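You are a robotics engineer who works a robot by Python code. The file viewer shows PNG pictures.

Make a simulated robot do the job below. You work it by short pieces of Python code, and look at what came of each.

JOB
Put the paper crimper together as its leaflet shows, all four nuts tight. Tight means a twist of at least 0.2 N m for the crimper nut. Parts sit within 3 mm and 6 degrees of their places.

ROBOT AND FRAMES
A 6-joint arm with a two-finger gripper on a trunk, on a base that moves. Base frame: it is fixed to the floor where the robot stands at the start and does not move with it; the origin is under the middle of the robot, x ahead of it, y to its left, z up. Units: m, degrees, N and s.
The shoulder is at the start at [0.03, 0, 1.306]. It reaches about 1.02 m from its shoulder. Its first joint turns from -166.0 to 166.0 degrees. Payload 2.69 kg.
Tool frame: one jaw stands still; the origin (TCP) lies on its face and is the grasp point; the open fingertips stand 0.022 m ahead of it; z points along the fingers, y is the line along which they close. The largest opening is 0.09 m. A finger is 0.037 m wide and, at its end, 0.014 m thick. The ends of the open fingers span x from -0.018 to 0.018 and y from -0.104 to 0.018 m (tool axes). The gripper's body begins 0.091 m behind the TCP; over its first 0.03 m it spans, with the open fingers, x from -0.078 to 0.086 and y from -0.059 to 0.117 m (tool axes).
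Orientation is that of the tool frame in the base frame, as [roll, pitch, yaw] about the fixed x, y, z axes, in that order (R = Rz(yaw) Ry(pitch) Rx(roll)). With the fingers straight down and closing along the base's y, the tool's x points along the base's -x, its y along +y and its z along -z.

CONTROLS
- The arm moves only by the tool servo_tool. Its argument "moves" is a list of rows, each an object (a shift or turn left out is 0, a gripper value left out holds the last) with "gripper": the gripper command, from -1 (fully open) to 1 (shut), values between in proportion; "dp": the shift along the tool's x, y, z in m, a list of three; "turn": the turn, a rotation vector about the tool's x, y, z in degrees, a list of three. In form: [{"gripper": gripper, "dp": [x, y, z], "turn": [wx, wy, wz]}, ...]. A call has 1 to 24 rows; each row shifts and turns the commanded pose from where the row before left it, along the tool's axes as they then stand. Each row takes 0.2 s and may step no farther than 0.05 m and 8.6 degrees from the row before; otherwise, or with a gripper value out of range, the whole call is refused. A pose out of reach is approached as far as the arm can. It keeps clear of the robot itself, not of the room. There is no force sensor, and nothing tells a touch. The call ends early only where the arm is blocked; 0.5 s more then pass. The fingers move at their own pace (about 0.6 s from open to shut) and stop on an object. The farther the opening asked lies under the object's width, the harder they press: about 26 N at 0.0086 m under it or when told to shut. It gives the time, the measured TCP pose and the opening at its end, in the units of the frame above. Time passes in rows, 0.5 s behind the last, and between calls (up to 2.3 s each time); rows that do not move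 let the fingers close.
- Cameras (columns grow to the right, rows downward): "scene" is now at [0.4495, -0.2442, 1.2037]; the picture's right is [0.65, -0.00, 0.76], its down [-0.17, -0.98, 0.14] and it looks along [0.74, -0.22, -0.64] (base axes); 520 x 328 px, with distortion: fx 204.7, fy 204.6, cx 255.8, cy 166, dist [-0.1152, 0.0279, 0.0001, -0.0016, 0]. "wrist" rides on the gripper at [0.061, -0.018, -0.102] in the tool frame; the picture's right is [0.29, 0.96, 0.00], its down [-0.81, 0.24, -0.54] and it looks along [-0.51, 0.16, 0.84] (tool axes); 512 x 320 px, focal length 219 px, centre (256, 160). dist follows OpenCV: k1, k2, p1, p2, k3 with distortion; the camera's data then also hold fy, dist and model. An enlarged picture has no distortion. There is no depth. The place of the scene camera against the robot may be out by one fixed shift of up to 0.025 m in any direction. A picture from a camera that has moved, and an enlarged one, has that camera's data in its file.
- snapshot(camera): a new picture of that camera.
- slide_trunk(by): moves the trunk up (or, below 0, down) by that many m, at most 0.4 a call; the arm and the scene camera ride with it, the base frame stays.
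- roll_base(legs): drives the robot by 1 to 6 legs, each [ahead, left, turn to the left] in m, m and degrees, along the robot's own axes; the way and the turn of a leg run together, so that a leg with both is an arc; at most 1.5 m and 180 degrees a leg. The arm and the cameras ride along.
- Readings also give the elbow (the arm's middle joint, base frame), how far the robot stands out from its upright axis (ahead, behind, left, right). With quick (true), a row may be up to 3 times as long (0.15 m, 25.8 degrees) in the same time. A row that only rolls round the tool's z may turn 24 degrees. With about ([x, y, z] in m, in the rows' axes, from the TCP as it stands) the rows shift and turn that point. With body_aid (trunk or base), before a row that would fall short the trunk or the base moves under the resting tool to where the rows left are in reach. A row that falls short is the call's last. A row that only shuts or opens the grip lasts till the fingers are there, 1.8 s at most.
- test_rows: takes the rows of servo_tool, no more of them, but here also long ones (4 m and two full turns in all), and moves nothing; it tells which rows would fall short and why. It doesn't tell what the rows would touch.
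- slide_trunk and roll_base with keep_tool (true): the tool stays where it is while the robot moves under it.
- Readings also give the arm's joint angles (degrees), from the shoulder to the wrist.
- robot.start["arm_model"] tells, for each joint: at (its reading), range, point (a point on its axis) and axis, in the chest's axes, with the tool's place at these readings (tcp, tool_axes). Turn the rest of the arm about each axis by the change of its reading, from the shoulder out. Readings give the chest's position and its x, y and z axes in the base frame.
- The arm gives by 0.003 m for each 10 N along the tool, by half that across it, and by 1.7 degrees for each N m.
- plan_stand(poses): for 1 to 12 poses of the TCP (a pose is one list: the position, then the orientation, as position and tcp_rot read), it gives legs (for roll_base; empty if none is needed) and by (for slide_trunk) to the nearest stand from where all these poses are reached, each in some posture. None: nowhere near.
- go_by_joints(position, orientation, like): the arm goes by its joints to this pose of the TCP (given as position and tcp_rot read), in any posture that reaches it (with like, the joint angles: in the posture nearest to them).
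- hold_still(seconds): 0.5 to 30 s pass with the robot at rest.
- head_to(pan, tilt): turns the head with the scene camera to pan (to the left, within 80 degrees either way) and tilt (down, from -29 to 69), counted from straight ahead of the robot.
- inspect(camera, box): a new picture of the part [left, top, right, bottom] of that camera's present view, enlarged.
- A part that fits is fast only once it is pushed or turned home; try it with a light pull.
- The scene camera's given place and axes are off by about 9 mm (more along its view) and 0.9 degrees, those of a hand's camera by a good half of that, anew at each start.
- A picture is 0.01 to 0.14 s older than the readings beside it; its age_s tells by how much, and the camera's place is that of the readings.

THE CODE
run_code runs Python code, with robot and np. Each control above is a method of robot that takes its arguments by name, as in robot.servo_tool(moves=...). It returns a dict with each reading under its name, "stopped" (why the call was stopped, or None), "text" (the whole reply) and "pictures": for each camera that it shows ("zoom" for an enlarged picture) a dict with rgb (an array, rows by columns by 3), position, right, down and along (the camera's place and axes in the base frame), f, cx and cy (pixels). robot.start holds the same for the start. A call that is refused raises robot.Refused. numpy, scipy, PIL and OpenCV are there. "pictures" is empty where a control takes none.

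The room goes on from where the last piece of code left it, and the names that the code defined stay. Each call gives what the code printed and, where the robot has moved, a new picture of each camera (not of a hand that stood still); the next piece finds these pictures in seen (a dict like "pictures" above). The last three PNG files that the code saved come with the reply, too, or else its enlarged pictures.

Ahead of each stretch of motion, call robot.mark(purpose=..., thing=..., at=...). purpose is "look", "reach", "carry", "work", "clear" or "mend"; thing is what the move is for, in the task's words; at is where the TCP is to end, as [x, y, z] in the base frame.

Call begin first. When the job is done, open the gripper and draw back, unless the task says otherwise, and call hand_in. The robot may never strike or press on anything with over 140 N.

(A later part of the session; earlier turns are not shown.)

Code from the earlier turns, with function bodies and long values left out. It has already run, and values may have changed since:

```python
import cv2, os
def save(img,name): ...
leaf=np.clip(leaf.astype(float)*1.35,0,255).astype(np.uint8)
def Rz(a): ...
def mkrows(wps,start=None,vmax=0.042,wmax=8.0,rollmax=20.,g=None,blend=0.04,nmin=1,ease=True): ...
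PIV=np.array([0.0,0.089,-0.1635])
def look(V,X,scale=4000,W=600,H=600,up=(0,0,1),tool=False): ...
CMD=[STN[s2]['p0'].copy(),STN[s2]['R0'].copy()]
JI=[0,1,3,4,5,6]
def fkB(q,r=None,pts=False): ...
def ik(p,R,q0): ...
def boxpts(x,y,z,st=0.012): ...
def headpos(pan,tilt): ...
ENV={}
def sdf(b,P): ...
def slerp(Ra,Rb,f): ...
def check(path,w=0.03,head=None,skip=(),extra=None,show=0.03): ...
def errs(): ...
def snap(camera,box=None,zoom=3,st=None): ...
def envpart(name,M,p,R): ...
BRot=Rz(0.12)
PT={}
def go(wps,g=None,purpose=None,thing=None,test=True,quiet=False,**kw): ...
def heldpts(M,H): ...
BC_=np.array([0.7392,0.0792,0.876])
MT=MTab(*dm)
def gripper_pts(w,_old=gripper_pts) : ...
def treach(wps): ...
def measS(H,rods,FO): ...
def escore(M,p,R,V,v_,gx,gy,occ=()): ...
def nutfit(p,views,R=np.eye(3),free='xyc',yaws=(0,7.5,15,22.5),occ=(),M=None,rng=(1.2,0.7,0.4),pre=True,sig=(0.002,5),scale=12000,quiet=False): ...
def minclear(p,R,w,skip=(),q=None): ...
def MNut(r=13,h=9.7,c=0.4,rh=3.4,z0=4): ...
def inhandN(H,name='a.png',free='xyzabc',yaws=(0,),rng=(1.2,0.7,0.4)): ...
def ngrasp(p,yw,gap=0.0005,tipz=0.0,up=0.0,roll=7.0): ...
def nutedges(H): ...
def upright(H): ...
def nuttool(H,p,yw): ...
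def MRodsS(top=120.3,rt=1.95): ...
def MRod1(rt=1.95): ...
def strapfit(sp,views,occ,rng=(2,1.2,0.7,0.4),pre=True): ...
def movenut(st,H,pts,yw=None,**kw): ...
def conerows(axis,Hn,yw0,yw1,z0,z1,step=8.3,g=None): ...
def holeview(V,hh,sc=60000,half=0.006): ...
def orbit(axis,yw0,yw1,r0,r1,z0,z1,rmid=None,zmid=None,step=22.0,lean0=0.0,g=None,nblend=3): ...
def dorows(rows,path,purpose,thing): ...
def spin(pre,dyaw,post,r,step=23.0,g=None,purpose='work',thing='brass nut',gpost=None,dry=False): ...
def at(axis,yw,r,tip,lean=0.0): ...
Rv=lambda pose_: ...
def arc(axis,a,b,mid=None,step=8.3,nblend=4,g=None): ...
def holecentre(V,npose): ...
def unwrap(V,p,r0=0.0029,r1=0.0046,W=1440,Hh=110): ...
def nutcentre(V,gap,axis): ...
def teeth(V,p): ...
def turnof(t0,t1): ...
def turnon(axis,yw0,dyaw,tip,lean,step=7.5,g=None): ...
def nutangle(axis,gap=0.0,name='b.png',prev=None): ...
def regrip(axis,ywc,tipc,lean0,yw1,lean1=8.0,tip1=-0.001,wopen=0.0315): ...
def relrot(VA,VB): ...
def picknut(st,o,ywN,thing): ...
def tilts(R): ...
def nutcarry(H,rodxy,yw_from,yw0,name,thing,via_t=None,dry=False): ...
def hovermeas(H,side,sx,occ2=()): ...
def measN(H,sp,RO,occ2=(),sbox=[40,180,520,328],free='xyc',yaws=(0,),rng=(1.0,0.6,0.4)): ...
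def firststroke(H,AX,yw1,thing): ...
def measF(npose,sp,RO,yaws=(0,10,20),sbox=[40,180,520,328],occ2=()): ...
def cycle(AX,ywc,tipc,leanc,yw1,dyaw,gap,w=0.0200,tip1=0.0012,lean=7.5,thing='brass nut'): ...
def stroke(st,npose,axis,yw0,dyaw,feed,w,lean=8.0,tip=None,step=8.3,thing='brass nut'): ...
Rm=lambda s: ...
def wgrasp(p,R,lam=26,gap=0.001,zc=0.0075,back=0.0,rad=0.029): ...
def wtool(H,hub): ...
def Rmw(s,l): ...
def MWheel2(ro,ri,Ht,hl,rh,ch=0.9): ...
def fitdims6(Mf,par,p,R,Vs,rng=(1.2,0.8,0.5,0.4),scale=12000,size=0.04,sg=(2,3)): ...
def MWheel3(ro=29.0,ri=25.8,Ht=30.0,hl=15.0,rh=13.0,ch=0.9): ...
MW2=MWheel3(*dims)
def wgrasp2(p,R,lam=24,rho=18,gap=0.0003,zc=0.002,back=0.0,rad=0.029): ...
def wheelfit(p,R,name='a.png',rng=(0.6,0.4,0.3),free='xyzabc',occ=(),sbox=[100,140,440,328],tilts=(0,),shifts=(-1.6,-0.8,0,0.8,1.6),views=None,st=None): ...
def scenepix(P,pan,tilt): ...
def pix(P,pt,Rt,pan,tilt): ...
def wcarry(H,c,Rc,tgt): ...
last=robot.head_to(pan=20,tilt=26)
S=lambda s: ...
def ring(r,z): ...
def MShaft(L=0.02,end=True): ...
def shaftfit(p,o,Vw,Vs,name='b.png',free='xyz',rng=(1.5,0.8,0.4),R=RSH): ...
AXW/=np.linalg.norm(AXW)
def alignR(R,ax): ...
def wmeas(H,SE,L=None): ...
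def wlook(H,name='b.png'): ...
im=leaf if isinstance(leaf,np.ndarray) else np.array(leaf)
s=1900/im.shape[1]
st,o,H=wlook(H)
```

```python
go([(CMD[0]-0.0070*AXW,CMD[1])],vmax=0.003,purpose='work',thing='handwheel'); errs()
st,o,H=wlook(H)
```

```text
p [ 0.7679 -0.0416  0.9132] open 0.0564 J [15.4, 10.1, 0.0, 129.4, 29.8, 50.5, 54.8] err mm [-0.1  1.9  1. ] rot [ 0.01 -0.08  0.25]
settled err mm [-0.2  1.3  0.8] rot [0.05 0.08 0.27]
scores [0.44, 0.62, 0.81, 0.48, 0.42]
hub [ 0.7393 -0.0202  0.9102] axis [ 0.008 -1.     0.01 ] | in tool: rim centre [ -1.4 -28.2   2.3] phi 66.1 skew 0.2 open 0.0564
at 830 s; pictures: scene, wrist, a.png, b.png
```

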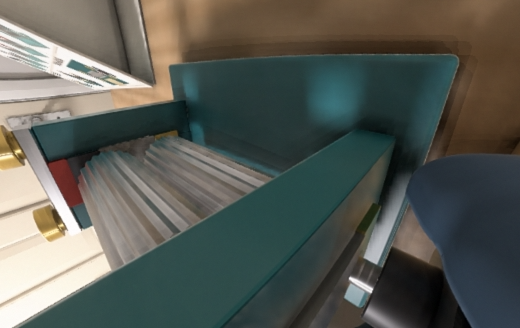

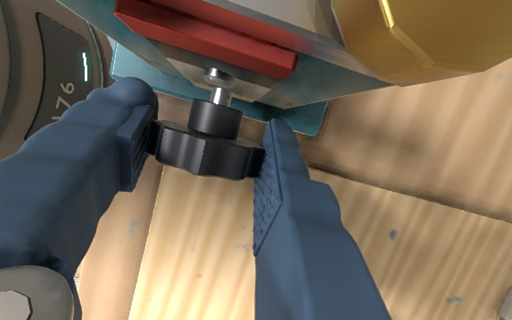

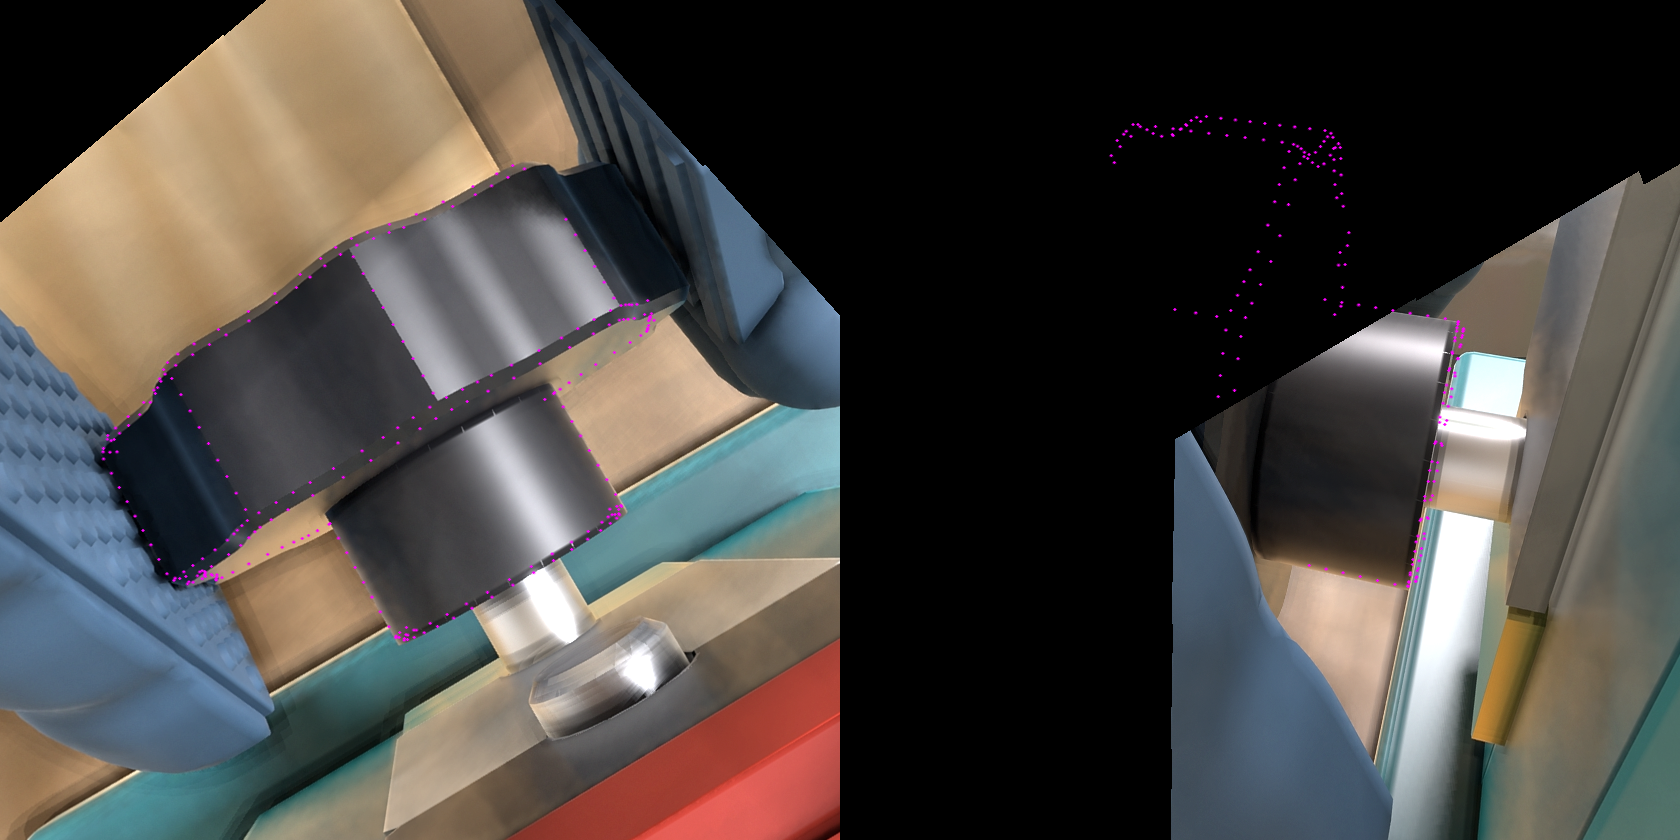

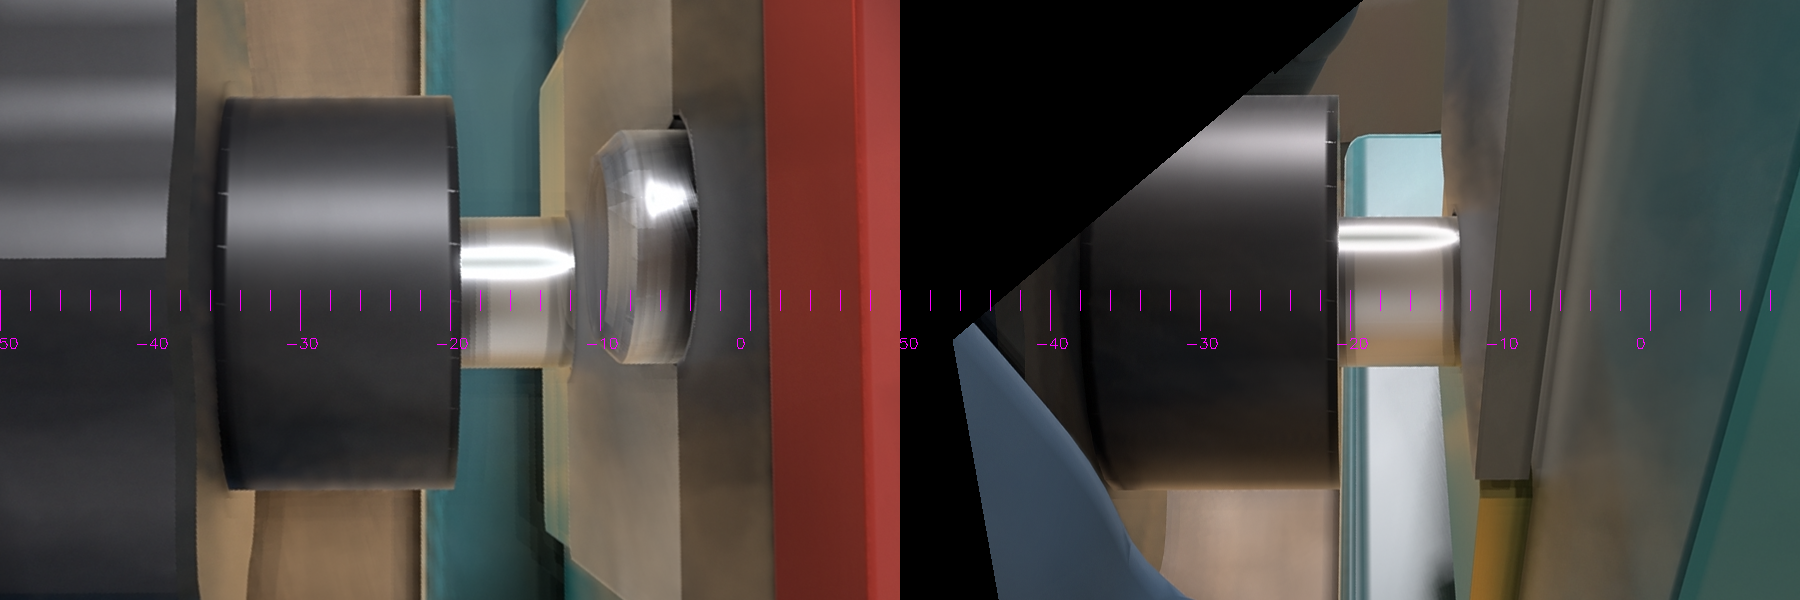

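```python
Vr0=snap('scene',[40,80,300,260],zoom=5)
go([(CMD[0]-0.0018*AXW,CMD[1])],vmax=0.002,purpose='work',thing='handwheel'); errs()
st,o,H=wlook(H)
Vr1=snap('scene',[40,80,300,260],zoom=5,st=st)
save(np.hstack([look(V,np.array([0.745,0.135,0.925]),9000,800,700)['rgb'] for V in (Vr0,Vr1)]),'a.png')
```

```text
p [ 0.7679 -0.0418  0.9132] open 0.0564 J [15.5, 10.2, 0.0, 129.3, 29.7, 50.6, 54.8] err mm [0.  3.5 1. ] rot [0.01 0.11 0.23]
settled err mm [-0.2  2.9  0.7] rot [0.09 0.19 0.24]
scores [0.44, 0.61, 0.81, 0.49, 0.43]
hub [ 0.7394 -0.0204  0.9102] axis [ 0.007 -1.     0.012] | in tool: rim centre [ -1.4 -28.2   2.3] phi 66.0 skew 0.2 open 0.0564
at 830 s; pictures: scene, wrist, b.png, a.png
```

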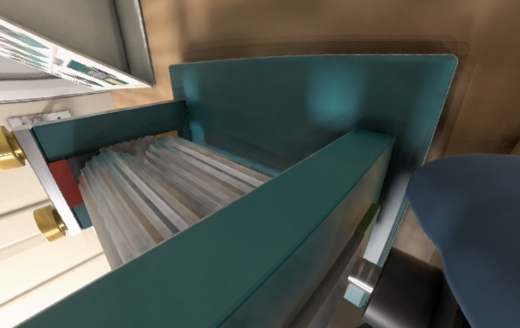

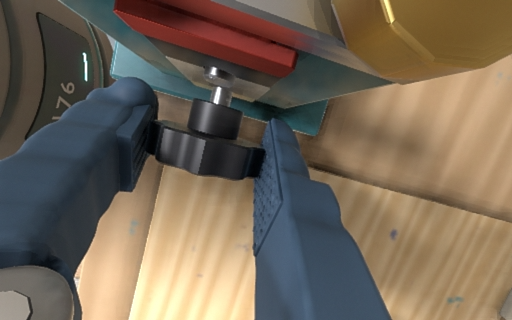

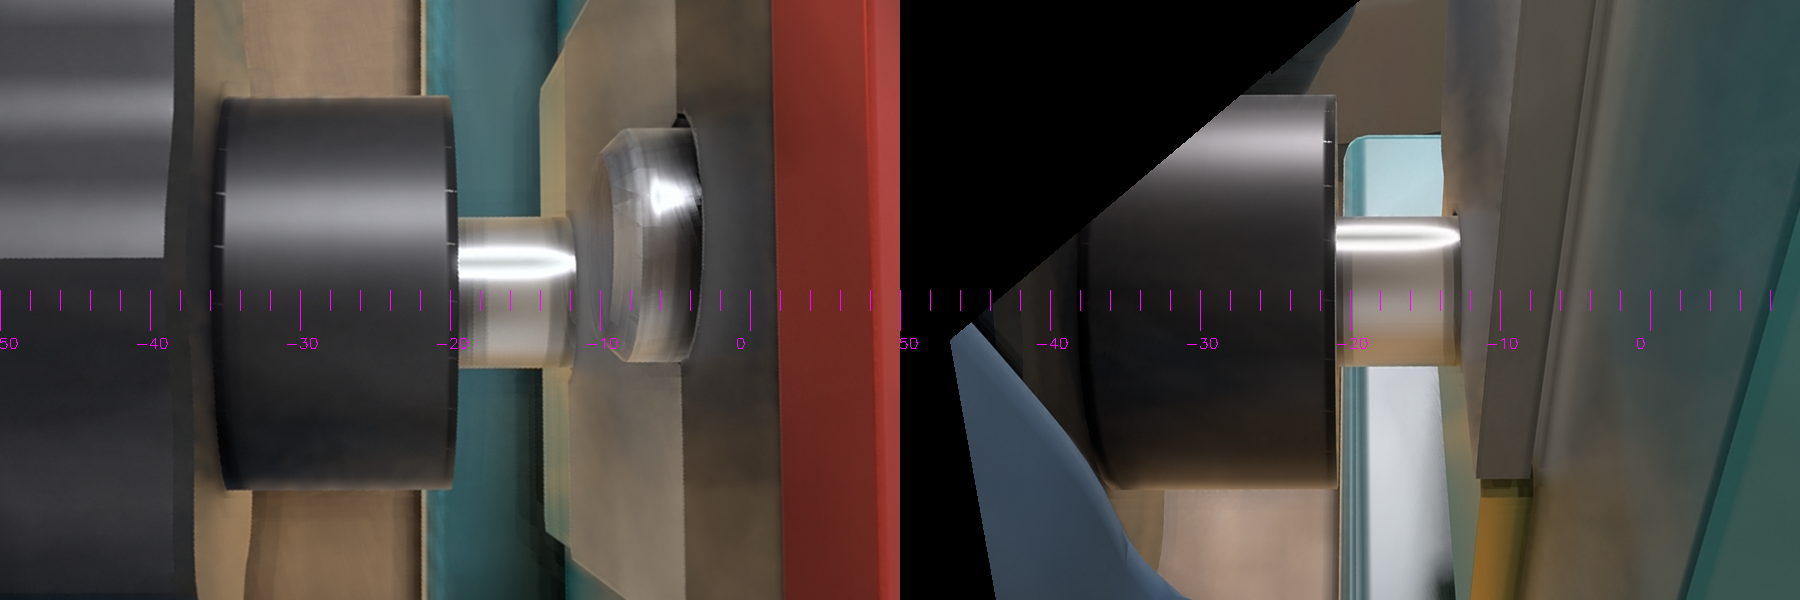

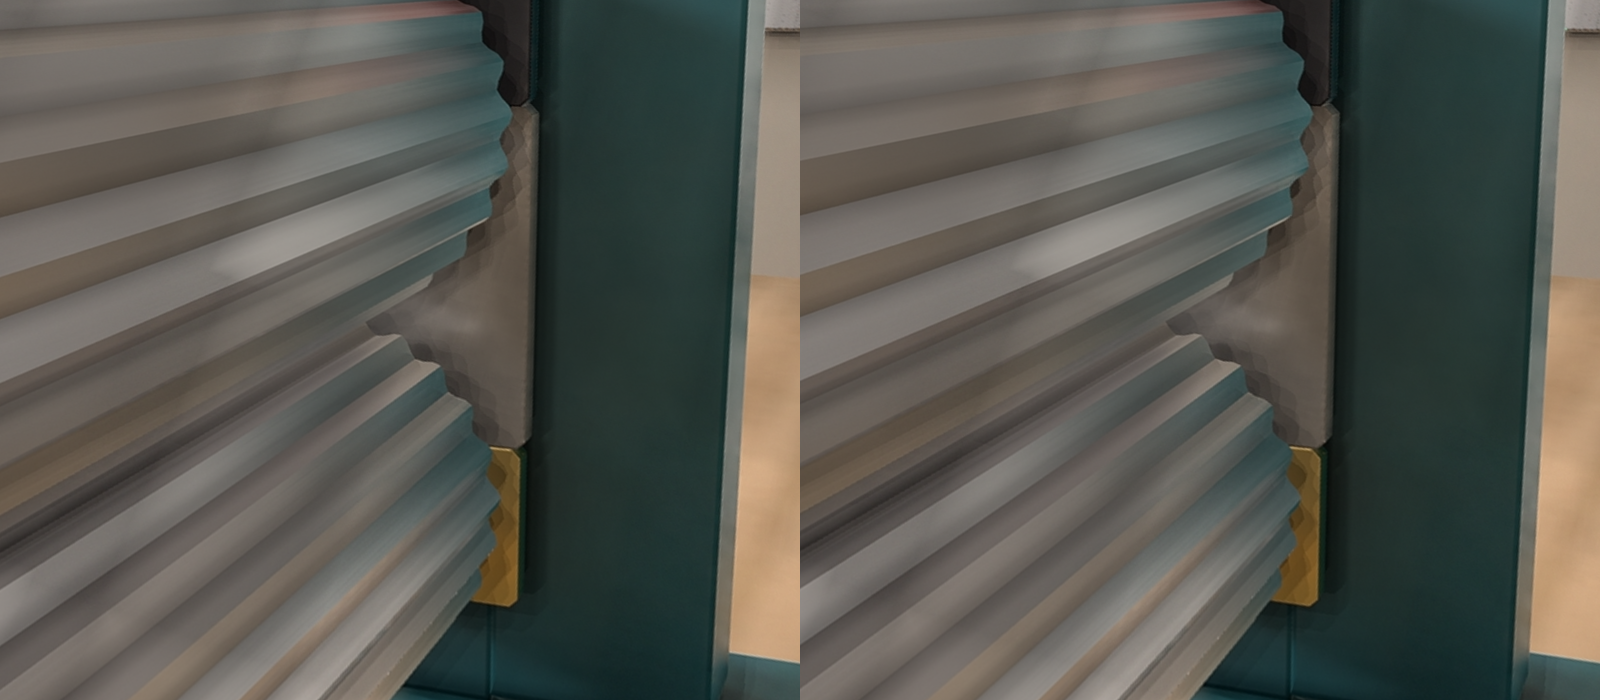

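```python
go([(CMD[0]+0.0042*AXW,CMD[1])],vmax=0.003,purpose='work',thing='handwheel'); errs()
st,o,H=wlook(H); HW=H; WHEEL=(o[0].copy(),o[1].copy()); envpart('wheel',MW2,*WHEEL)
am=robot.start['arm_model']
print({k:v for k,v in am.items() if k!='joints'} if isinstance(am,dict) else am)
try:
    for j in am['joints']: print(j)
except Exception as e: print(e)
print(JI)
print({k:last[k] for k in last if k not in('pictures','text')})
```

```text
p [ 0.7679 -0.0419  0.9133] open 0.0564 J [15.3, 10.1, 0.0, 129.4, 29.8, 50.5, 54.8] err mm [-0.  -0.8  1.1] rot [0.01 0.01 0.29]
settled err mm [-0.2 -1.4  0.8] rot [0.06 0.06 0.24]
scores [0.45, 0.63, 0.81, 0.49, 0.42]
hub [ 0.7393 -0.0205  0.9102] axis [ 0.007 -1.     0.012] | in tool: rim centre [ -1.4 -28.2   2.3] phi 66.0 skew 0.1 open 0.0564
{'at': [45.88, 26.03, 0.0, 119.73, 0.02, 34.16, -45.9], 'range': [[-164.0, 164.0], [-84.0, 118.0], [0.0, 0.0], [2.0, 147.0], [-164.0, 164.0], [-115.0, 115.0], [-172.0, 172.0]], 'point': [[0.0277, 0.002, -0.1724], [0.0273, 0.0023, 0.0007], [0.0643, -0.0359, 0.1102], [0.1752, -0.1504, 0.3484], [0.2451, -0.2224, 0.2719], [0.3452, -0.3256, 0.0618], [0.3455, -0.3258, -0.0082]], 'axis': [[0.0021, -0.0017, -1.0], [0.7179, 0.6962, 0.0003], [0.0, 0.0, 0.0], [0.7179, 0.6962, 0.0003], [0.3934, -0.4054, -0.8252], [0.7181, 0.696, 0.0004], [0.0032, -0.0026, -1.0]], 'slides': [False, False, False, False, False, False, False], 'tcp': [0.346, -0.3262, -0.1762], 'tool_axes': [[-1.0, -0.0001, -0.0032], [-0.0001, 1.0, -0.0026], [0.0032, -0.0026, -1.0]]}
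'joints'
[0, 1, 3, 4, 5, 6]
{'stopped': None, 't': 830.8, 'position': [0.7088, -0.2983, 0.9133], 'tcp_rot': [-179.8, -23.3, 70.5], 'opening': 0.0564, 'joint angles': [15.3, 10.1, 0.0, 129.4, 29.8, 50.5, 54.8], 'elbow': [0.4455, -0.234, 1.3907], "joints allow a turn about the tool's z of": [110.0, -220.0], 'trunk travel left (down, up)': [-0.066, 0.474], 'robot x, y, heading': [0.3274, -0.1645, -18.3], 'stands out': [0.518, 0.27, 0.27, 0.27], 'chest position': [0.3309, -0.1666, 0.9994], 'chest axes': [[0.9505, -0.3107, -0.002], [0.3107, 0.9505, 0.0004], [0.0018, -0.001, 1.0]], 'head pan, tilt': [20.0, 25.9]}
at 831 s; pictures: scene, wrist, a.png, b.png
```

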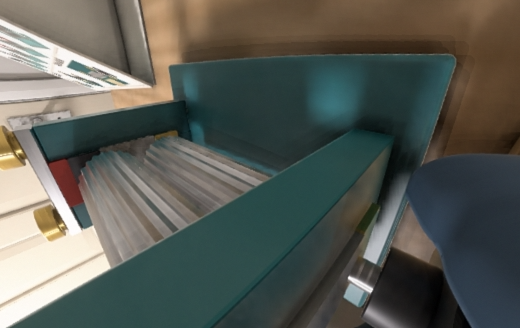

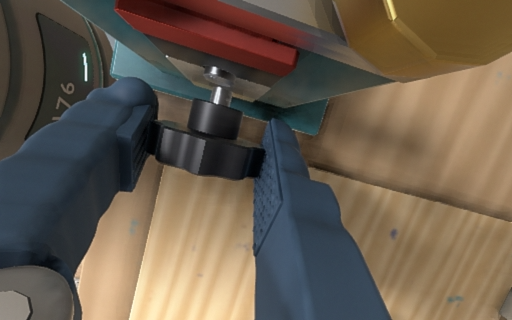

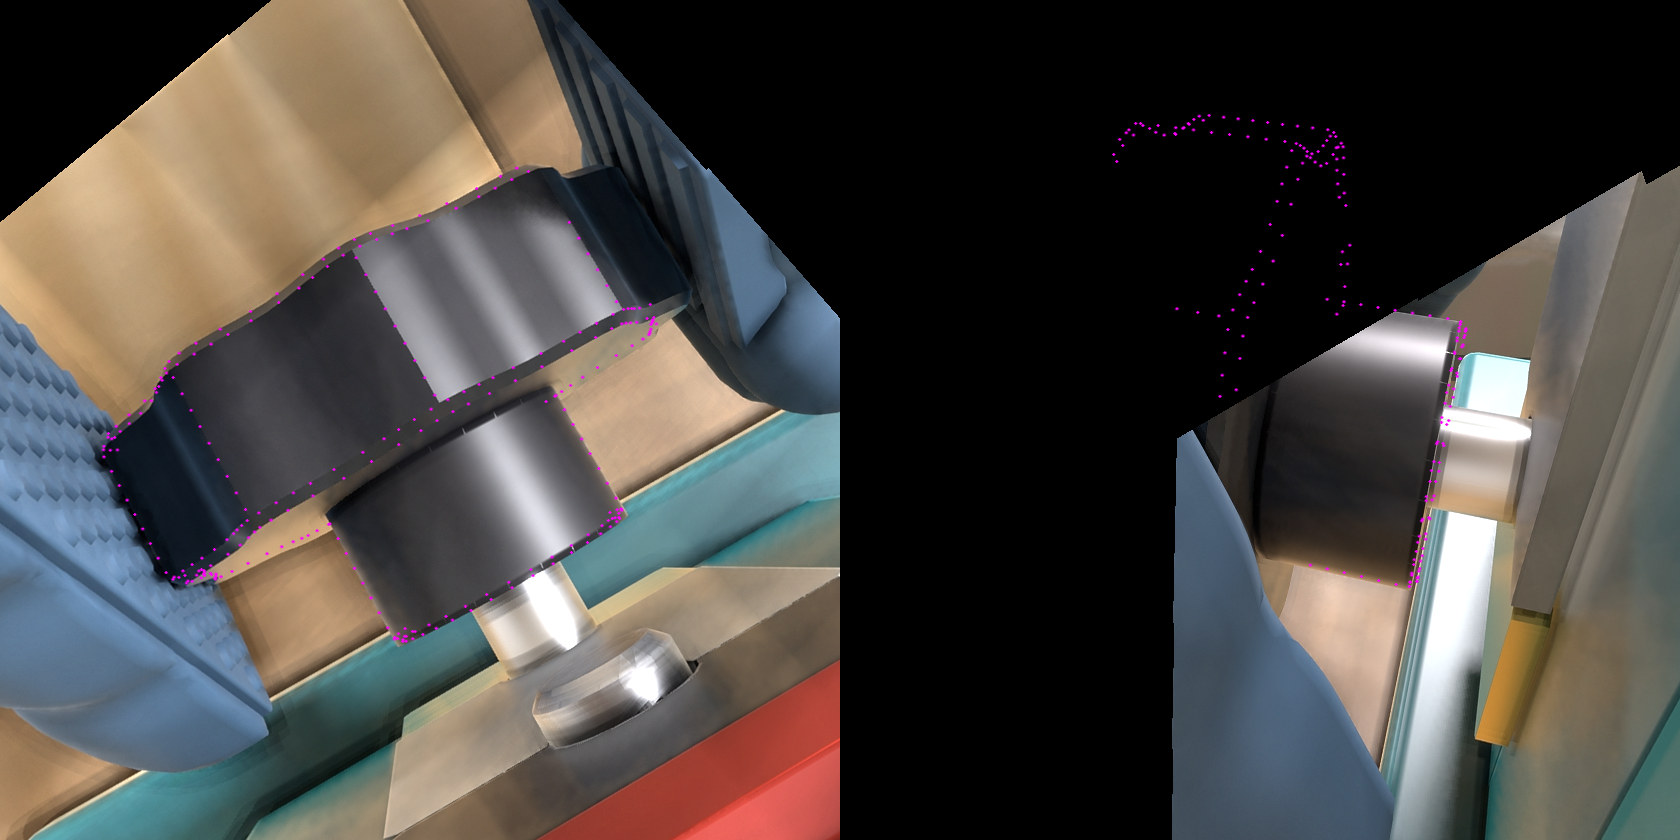

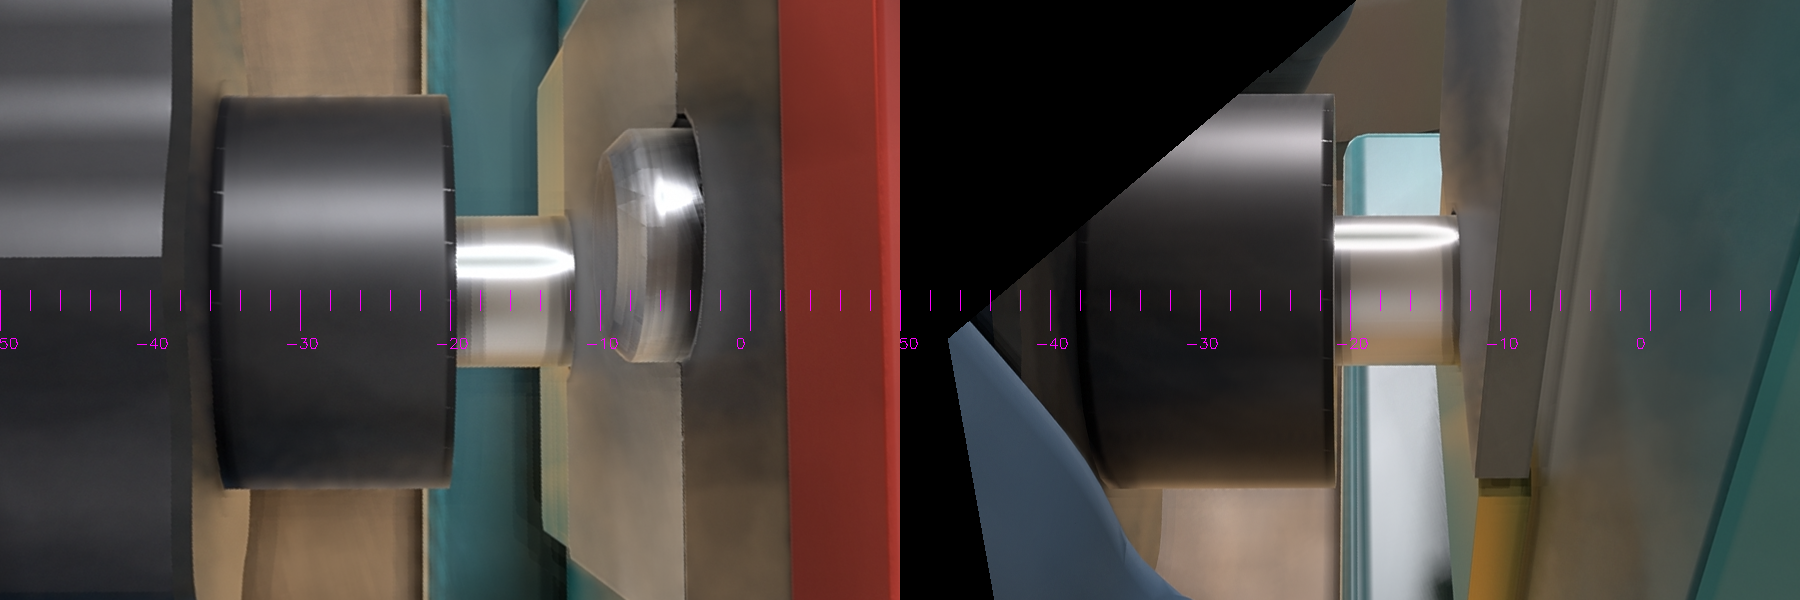

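```python
TF=(BC_+BRot@[-0.0545,0,0]+[0.0,0.0008,0],BRot@Rz(-90)); print(TF[0])
def tgrasp(p,R,delta,tau=0.0,B=(-0.029,-0.007),up=0.0,back=0.0):
    al=np.radians(90-delta); h=R@[np.cos(al),np.sin(al),0]; ez=R[:,2]; t_=np.radians(tau)
    z=h*np.cos(t_)-ez*np.sin(t_); y=ez*np.cos(t_)+h*np.sin(t_); Rt=np.column_stack([np.cross(y,z),y,z])
    tip=p+R@[B[0],B[1],0.0549+up]+0.016*h
    return tip-0.022*z-back*h,Rt
def ikbest(p,R,seeds):
    out=[]
    for s in seeds:
        q,P,e=ik(p,R,s)
        if e<1e-3: out.append(np.round(((q+180)%360-180)[JI]))
    return out
pT,RT=PT['table'][0],PT['table'][1]
for d in (30,40,50,60,70):
    a=tgrasp(pT,RT,d,8); b=tgrasp(*TF,d,0)
    print(d,'pick',ikbest(*a,[[50,20,0,125,100,80,0]]),'final',ikbest(*b,[[-70,15,0,130,-110,95,0]]))
```

```text
[0.6847 0.0799 0.876 ]
30 pick [array([ 50.,  43., 110.,  61.,  96., -66.])] final [array([-74.,  35., 148., -75.,  89., -86.])]
40 pick [array([ 52.,  40., 117.,  68.,  91., -68.])] final [array([-71.,  36., 142., -67.,  91., -92.])]
50 pick [array([ 53.,  37., 124.,  76.,  86., -71.])] final [array([-68.,  37., 136., -61.,  93., -96.])]
60 pick [array([ 54.,  34., 131.,  86.,  83., -76.])] final [array([-65.,  39., 130., -54.,  96., -99.])]
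70 pick [array([ 54.,  32., 138.,  96.,  81., -80.])] final [array([ -61.,   41.,  124.,  -49.,  100., -101.])]
at 831 s; pictures: none, as the robot has not moved
```

```python
def RH(psi,tau):
    p_,t_=np.radians(psi),np.radians(tau); h=np.array([np.cos(p_),np.sin(p_),0]); ez=np.array([0,0,1.])
    z=h*np.cos(t_)-ez*np.sin(t_); y=ez*np.cos(t_)+h*np.sin(t_); return np.column_stack([np.cross(y,z),y,z])
DEL=48; TAU=7
c=CMD[0].copy(); Rc=CMD[1].copy()
pg,Rg=tgrasp(pT,RT,DEL,TAU,up=0.0012); pp,_=tgrasp(pT,RT,DEL,TAU,up=0.006,back=0.05); S=lambda s: slerp(Rc,Rg,s)
w1=[(c-0.04*Rc[:,2]+0.003*Rc[:,1],Rc),(np.array([0.765,-0.11,0.995]),S(0.2)),(np.array([0.76,-0.22,0.985]),S(0.65)),(pp-0.012*Rg[:,2]+[0,0,0.012],S(0.97)),(pp,Rg)]
rows,path=mkrows(w1,start=CMD,vmax=0.03,wmax=6.5,blend=0.025); print(len(rows)); check(path[3:],0.03,head=(0,20),show=0.03)
Ht=(Rg.T@(pT-pg),None); pf,Rf=tgrasp(*TF,DEL,0); Ht=(Rf.T@(TF[0]-pf),Rf.T@TF[1]); psf=np.degrees(np.arctan2(Rf[1,2],Rf[0,2])); psg=np.degrees(np.arctan2(Rg[1,2],Rg[0,2])); print(psg,psf,pg,pf)
def tcarry(pg,pf):
    return [(pg+[0,0,0.03],RH(psg,10)),(np.array([0.82,-0.175,1.06]),RH(42,33)),(np.array([0.785,-0.03,1.125]),RH(0,52)),(np.array([0.69,0.115,1.10]),RH(-40,33)),(pf+[-0.018,0.008,0.07],RH(psf,6)),(pf+[0,0,0.0155],RH(psf,0))]
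w2=tcarry(pg,pf)
rows2,path2=mkrows(w2,start=(pg,Rg),vmax=0.035,wmax=7,blend=0.05); print(len(rows2))
check(path+[(pg,Rg)],0.022,head=(0,20),show=0.012,skip=tuple(k for k in ENV if k.startswith('wheel') or k[0] in 'fbwk' and k[:2] not in('bo','be','wa')))
q=last['joint angles']
for p,R in path+[(pg,Rg)]+path2:
    q,P,e=ik(p,R,q); print(np.round(q[JI]).astype(int),end=' ')
print()
keepq=last['joint angles']; q=keepq
for p,R in path+[(pg,Rg)]: q,P,e=ik(p,R,q)
last['joint angles']=list(q); check(path2+[(pf,Rf)],0.008,head=(0,20),extra=heldpts(MT,Ht),show=0.025,skip=tuple(k for k in ENV if k.startswith('table'))); last['joint angles']=keepq
print(treach(w1+[(pg,Rg)]+w2+[(pf,Rf)]))
```

```text
17
J range [ 27.   2. 120.  34.  58. -70.] [ 60.  38. 130.  69.  91.  38.]
[(('mov', 'board'), 3, 13), (('mov', 'bench'), 13, 13), (('fix', 'table:0'), 14, 13), (('body', 'board'), 16, 13), (('body', 'bench'), 26, 13), (('mov', 'table:0'), 26, 13)]
52.03832882724886 -47.87999999999999 [ 0.8154 -0.2033  0.9271] [0.6736 0.1133 0.9309]
24
J range [ 16.   2. 120.  28.  53. -71.] [ 60.  38. 130.  75.  91.  56.]
[(('mov', 'RA:x'), -2, 0), (('mov', 'board'), -1, 17), (('mov', 'table:2'), 1, 17), (('fix', 'table:0'), 1, 17), (('mov', 'table:1'), 6, 17), (('mov', 'bench'), 8, 17), (('fix', 'table:2'), 9, 17), (('body', 'board'), 11, 17)]
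[ 16   9 128  29  53  56] [ 18   8 126  28  56  55] [ 23   5 127  30  57  47] [ 27   3 128  34  58  38] [ 32   2 128  38  58  28] [ 37   2 129  43  59  17] [ 41   4 130  47  61   6] [ 45   6 130  51  63  -5] [ 49   8 130  55  66 -15] [ 53  11 129  58  69 -24] [ 56  15 128  60  73 -32] [ 58  19 127  63  76 -40] [ 59  23 126  64  80 -47] [ 60  28 124  66  83 -54] [ 60  33 122  67  87 -61] [ 60  37 120  68  90 -67] [ 59  38 120  69  91 -70] [ 53  38 123  75  88 -71] [ 53  35 123  74  87 -68] [ 52  28 125  74  82 -62] [ 50  18 126  73  77 -53] [ 48  11 127  70  71 -44] [ 45   4 127  67  65 -35] [ 42  -2 130  66  59 -25] [ 37  -9 133  64  51 -14] [ 30 -14 134  59  44   1] [ 23 -19 135  48  36  21] [ 13 -22 134  29  31  49] [  3 -24 133   6  32  82] [ -7 -25 134 -15  34 112] [-19 -26 136 -35  38 142] [-31 -25 137 -49  47 166] [-42 -22 137 -55  57 184] [-51 -18 136 -58  67 198] [-57 -12 135 -57  75 209] [-62  -6 134 -57  81 219] [-66   0 135 -59  86 228] [-69   7 137 -60  89 237] [-71  16 138 -59  92 247] [-71  24 138 -60  94 255] [-70  31 138 -61  94 260] [-69  34 138 -62  94 263] 
J range [-71. -26. 123. -62.  31. -68.] [ 53.  37. 138.  74.  94. 265.]
[(('held', 'plate'), 1, 24), (('held', 'RB:c2'), 8, 23), (('held', 'RB:b1'), 8, 23), (('held', 'RB:b0'), 9, 23), (('held', 'RB:c1'), 9, 23), (('held', 'RA:b2'), 9, 24), (('held', 'RA:b0'), 9, 24), (('held', 'RA:b1'), 12, 24), (('held', 'board'), 12, 0), (('body', 'bench'), 13, 24), (('mov', 'plate'), 13, 24), (('held', 'RB:b2'), 14, 22), (('held', 'RA:c2'), 15, 24), (('held', 'nLF:1'), 16, 20), (('held', 'nLF:2'), 16, 20), (('held', 'RA:c0'), 16, 24), (('held', 'RB:c0'), 16, 23), (('held', 'bench'), 17, 24), (('fix', 'RB:b1'), 17, 23), (('fix', 'RB:c2'), 17, 23), (('held', 'nLF:3'), 18, 20), (('held', 'RB:s'), 19, 23), (('held',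 'RA:c1'), 19, 24), (('mov', 'board'), 20, 0), (('held', 'sL:1'), 20, 21), (('held', 'RA:s'), 20, 24), (('held', 'nLF:0'), 20, 20), (('fix', 'RB:b0'), 20, 23), (('held', 'sL:0'), 20, 21), (('held', 'fL:0'), 20, 21), (('fix', 'RB:c1'), 21, 23), (('held', 'RB:x'), 22, 23), (('held', 'RA:x'), 23, 24), (('fix', 'RA:b0'), 23, 24), (('fix', 'RA:b2'), 23, 24), (('fix', 'RB:b2'), 23, 23), (('held', 'nLF:4'), 24, 20), (('mov', 'RA:c2'), 24, 24), (('mov', 'RA:b1'), 24, 24), (('held', 'rod2'), 25, 20), (('held', 'wL:0'), 25, 23)]
would fall short: row 10, 11, 12, 13 (row 10: joint 6 at its end (1 is at the shoulder); short by 0.095 m and 24.0 degrees; another posture of the arm reaches the last pose; with body_aid the robot looks for a place from which the rows are in reach)
at 831 s; pictures: scene, wrist
```

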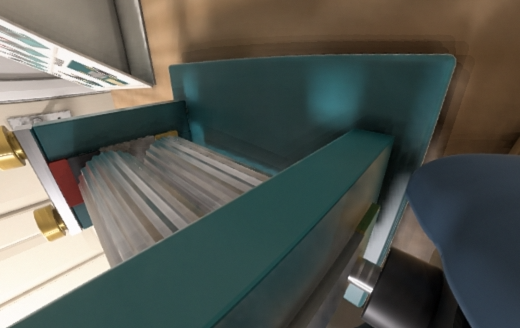

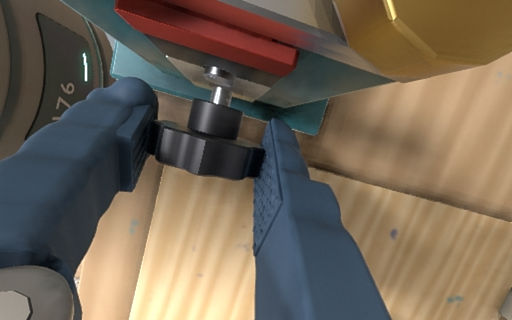

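```python
def flipq(q): q=np.array(q,float); q[4]=(q[4]+360)%360-180; q[5]=-q[5]; q[6]=(q[6]+360)%360-180; return q
def fk(q): o_=fkB(np.array(q,float),None,True); return o_[0],o_[1]
def checkq(Q,w,head=(0,20),extra=None,skip=(),show=0.03):
    G=gripper_pts(w)
    if extra is not None: G['held']=extra
    hp,Rh=headpos(*head); G['head']=PIV+boxpts((-.046,.046),(-.058,.025),(-0.02,.08),.015)@Rh.T; best={}
    for k,q in enumerate(Q):
        p,R,P,_=fkB(np.array(q,float),None,True)
        S_={n:(p+g@R.T,0) for n,g in G.items()}
        S_['wrist']=(p+np.array([[0,0,-z] for z in (0.17,0.2,0.238)])@R.T,0.058)
        S_['fore']=(np.linspace(P[2],P[4],12),0.055); S_['upper']=(np.linspace(P[1],P[2],10),0.065)
        for n,(pts,rad) in S_.items():
            for e,b in ENV.items():
                if e.split(':')[0] in skip: continue
                d=sdf(b,pts).min()-rad; e=e.split(':')[0]
                if d<best.get((n,e),(9,))[0]: best[(n,e)]=(d,k)
    print([(k,round(v_[0]*1000),v_[1]) for k,v_ in sorted(best.items(),key=lambda x:x[1][0]) if v_[0]<show])
def follow(path,q):
    Q=[]
    for p,R in path: q,P,e=ik(p,R,q); Q.append(q.copy()); assert e<1e-3
    return np.array(Q)
q0=np.array(last['joint angles'],float); print(fk(q0)[0]-CMD[0])
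for zA,zB in ((0.99,0.035),(1.01,0.035),(1.01,0.0)):
    pA=np.array([0.768,-0.085,zA]); qA=follow([(pA,Rc)],q0)[-1]
    pB=pp+[0,0,zB]-0.3*zB*Rg[:,2]; qB=follow([(pB,Rg)],flipq([60,38,0,120,69,91,-70]))[-1]
    Q=[qA+(qB-qA)*s for s in np.linspace(0,1,21)]; print(np.round(qA),np.round(qB)); print(np.round([fk(q)[0] for q in Q[::2]],3).tolist()); checkq(Q,0.068,show=0.05)
qg=follow([(pp,Rg),(pg,Rg)],qB)[-1]
def tcarry(pg,pf):
    return [(pg+[0,0,0.03],RH(psg,7)),(np.array([0.855,-0.175,1.05]),RH(40,4)),(np.array([0.89,-0.04,1.095]),RH(0,0)),(np.array([0.80,0.075,1.095]),RH(-30,0)),(np.array([0.665,0.118,1.085]),RH(-46,0)),(pf+[-0.012,0.004,0.06],RH(psf,0)),(pf+[0,0,0.0155],RH(psf,0))]
w2=tcarry(pg,pf); rows2,path2=mkrows(w2,start=(pg,Rg),vmax=0.035,wmax=7,blend=0.05); print(len(rows2))
Q=follow(path2+[(pf,Rf)],qg); print(np.round(Q[:,JI]).astype(int).tolist()); checkq(Q,0.008,extra=heldpts(MT,Ht),skip=('table',))
```

```text
Traceback (most recent call last):
  File "code344", line 22, in <module>
    q0=np.array(last['joint angles'],float); print(fk(q0)[0]-CMD[0])
                                                   ~~^^^^
  File "code344", line 2, in fk
    def fk(q): o_=fkB(np.array(q,float),None,True); return o_[0],o_[1]
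                  ~~~^^^^^^^^^^^^^^^^^^^^^^^^^^^^^
  File "code47", line 13, in fkB
    o=fk(q,True)
TypeError: fk() takes 1 positional argument but 2 were given
at 831 s; pictures: none, as the robot has not moved
```

```python
import linecache,re,ast
found=[]
for k in sorted([k for k in linecache.cache if str(k).startswith('code')],key=lambda s:int(re.sub(r'\D','',s))):
    src=''.join(linecache.getlines(k))
    if 'def fk(' in src:
        try:
            for n in ast.parse(src).body:
                if isinstance(n,ast.FunctionDef) and n.name=='fk': found.append((k,ast.get_source_segment(src,n)))
        except Exception as e: print(k,e)
for k,s in found: print(k); print(s)
```

```text
code47
code344
at 831 s; pictures: none, as the robot has not moved
```

```python
exec(found[0][1])
q0=np.array(last['joint angles'],float); print(fkB(q0)[0]-CMD[0])
for zA,zB in ((0.99,0.035),(1.01,0.035),(1.01,0.0)):
    pA=np.array([0.768,-0.085,zA]); qA=follow([(pA,Rc)],q0)[-1]
    pB=pp+[0,0,zB]-0.3*zB*Rg[:,2]; qB=follow([(pB,Rg)],flipq([60,38,0,120,69,91,-70]))[-1]
    Q=[qA+(qB-qA)*s for s in np.linspace(0,1,21)]; print(np.round(qA),np.round(qB)); print(np.round([fkB(q)[0] for q in Q[::2]],3).tolist()); checkq(Q,0.068,show=0.05)
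qg=follow([(pp,Rg),(pg,Rg)],qB)[-1]
def tcarry(pg,pf):
    return [(pg+[0,0,0.03],RH(psg,7)),(np.array([0.855,-0.175,1.05]),RH(40,4)),(np.array([0.89,-0.04,1.095]),RH(0,0)),(np.array([0.80,0.075,1.095]),RH(-30,0)),(np.array([0.665,0.118,1.085]),RH(-46,0)),(pf+[-0.012,0.004,0.06],RH(psf,0)),(pf+[0,0,0.0155],RH(psf,0))]
w2=tcarry(pg,pf); rows2,path2=mkrows(w2,start=(pg,Rg),vmax=0.035,wmax=7,blend=0.05); print(len(rows2))
Q=follow(path2+[(pf,Rf)],qg); print(np.round(Q[:,JI]).astype(int).tolist()); checkq(Q,0.008,extra=heldpts(MT,Ht),skip=('table',))
```

```text
[-0.0011  0.0021  0.0027]
[ 22.   5.   0. 122.  24.  64.  57.] [  61.   34.    0.  120. -112.  -93.  115.]
[[0.768, -0.085, 0.99], [0.792, -0.183, 0.954], [0.817, -0.273, 0.94], [0.845, -0.345, 0.942], [0.875, -0.39, 0.95], [0.901, -0.407, 0.958], [0.917, -0.398, 0.961], [0.916, -0.368, 0.959], [0.892, -0.327, 0.956], [0.844, -0.285, 0.957], [0.778, -0.251, 0.968]]
[(('fix', 'table'), 0, 3), (('mov', 'board'), 3, 17), (('mov', 'cradlerollA1'), 3, 14), (('mov', 'bench'), 12, 17), (('fix', 'cradlerollA1'), 36, 9), (('body', 'board'), 39, 17), (('mov', 'table'), 39, 20), (('fix', 'wheel'), 45, 0), (('mov', 'cradlerollA0'), 46, 17), (('fix', 'board'), 47, 5), (('body', 'bench'), 49, 17), (('fix', 'cradlerollA0'), 49, 16), (('fix', 'rR'), 49, 0), (('fix', 'kR'), 50, 0)]
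[ 22.   4.   0. 120.  24.  67.  58.] [  61.   34.    0.  120. -112.  -93.  115.]
[[0.768, -0.085, 1.01], [0.794, -0.184, 0.972], [0.819, -0.276, 0.956], [0.847, -0.349, 0.957], [0.876, -0.395, 0.963], [0.902, -0.413, 0.969], [0.918, -0.404, 0.969], [0.917, -0.373, 0.964], [0.893, -0.33, 0.958], [0.845, -0.286, 0.958], [0.778, -0.251, 0.968]]
[(('mov', 'cradlerollA1'), 2, 15), (('mov', 'board'), 4, 18), (('mov', 'bench'), 14, 18), (('fix', 'table'), 17, 3), (('mov', 'table'), 39, 20), (('body', 'board'), 41, 17), (('mov', 'cradlerollA0'), 47, 17), (('fix', 'nRR'), 48, 0), (('fix', 'cradlerollA1'), 48, 9)]
[ 22.   4.   0. 120.  24.  67.  58.] [  59.   38.    0.  120. -111.  -91.  110.]
[[0.768, -0.085, 1.01], [0.793, -0.182, 0.969], [0.817, -0.272, 0.948], [0.845, -0.344, 0.942], [0.874, -0.39, 0.942], [0.9, -0.407, 0.941], [0.917, -0.398, 0.935], [0.917, -0.367, 0.927], [0.894, -0.324, 0.92], [0.849, -0.279, 0.92], [0.785, -0.243, 0.932]]
[(('mov', 'bench'), -24, 17), (('mov', 'board'), -5, 17), (('mov', 'cradlerollA1'), 6, 14), (('body', 'board'), 7, 17), (('fix', 'table'), 11, 3), (('fix', 'cradlerollA0'), 16, 16), (('body', 'bench'), 16, 17), (('fix', 'cradlerollA1'), 20, 12), (('wrist', 'board'), 32, 20), (('wrist', 'bench'), 36, 20), (('fix', 'board'), 37, 16), (('mov', 'table'), 41, 20), (('fix', 'bench'), 47, 16), (('fix', 'nRR'), 48, 0), (('mov', 'cradlerollA0'), 49, 17)]
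23
[[53, 36, 123, -105, -89, 111], [52, 32, 125, -102, -88, 113], [50, 26, 127, -96, -87, 117], [48, 22, 130, -90, -85, 118], [45, 17, 135, -82, -82, 118], [40, 12, 140, -70, -77, 116], [33, 8, 145, -57, -72, 112], [24, 4, 149, -41, -68, 107], [13, 1, 151, -21, -64, 99], [1, 0, 153, 0, -62, 90], [-12, -1, 153, 22, -64, 80], [-25, 0, 152, 43, -69, 71], [-36, 2, 149, 62, -75, 65], [-46, 5, 146, 77, -82, 61], [-52, 7, 143, 87, -88, 60], [-58, 8, 142, 96, -93, 60], [-64, 10, 140, 104, -98, 61], [-68, 12, 139, 111, -101, 63], [-70, 16, 138, 116, -102, 67], [-71, 21, 138, 118, -100, 72], [-70, 27, 138, 119, -97, 77], [-69, 32, 138, 119, -95, 81], [-69, 34, 138, 118, -94, 83], [-69, 37, 137, 118, -93, 85]]
[(('held', 'plate'), 1, 23), (('held', 'RB'), 8, 22), (('held', 'RA'), 9, 23), (('body', 'bench'), 13, 23), (('mov', 'plate'), 13, 23), (('held', 'board'), 14, 0), (('mov', 'board'), 17, 0), (('held', 'bench'), 17, 23), (('fix', 'RB'), 17, 22), (('held', 'nLF'), 21, 20), (('held', 'sL'), 22, 20), (('mov', 'nLF'), 23, 15), (('fix', 'RA'), 23, 23), (('held', 'fL'), 24, 20), (('mov', 'RA'), 24, 23), (('held', 'wL'), 25, 23), (('mov', 'nRR'), 25, 11), (('held', 'kL'), 26, 21), (('held', 'nRF'), 26, 20), (('mov', 'fL'), 26, 23), (('body', 'nRR'), 26, 7), (('held', 'wR'), 26, 22), (('mov', 'bench'), 26, 0), (('fix', 'fL'), 27, 23), (('held', 'kR'), 27, 22), (('held', 'rL'), 28, 20), (('held', 'fR'), 28, 22), (('body', 'nRF'), 28, 8), (('held', 'rod2'), 28, 20), (('mov', 'RB'), 29, 22), (('body', 'board'), 29, 0), (('held', 'bL'), 29, 23), (('fix', 'sL'), 30, 21)]
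at 831 s; pictures: none, as the robot has not moved
```

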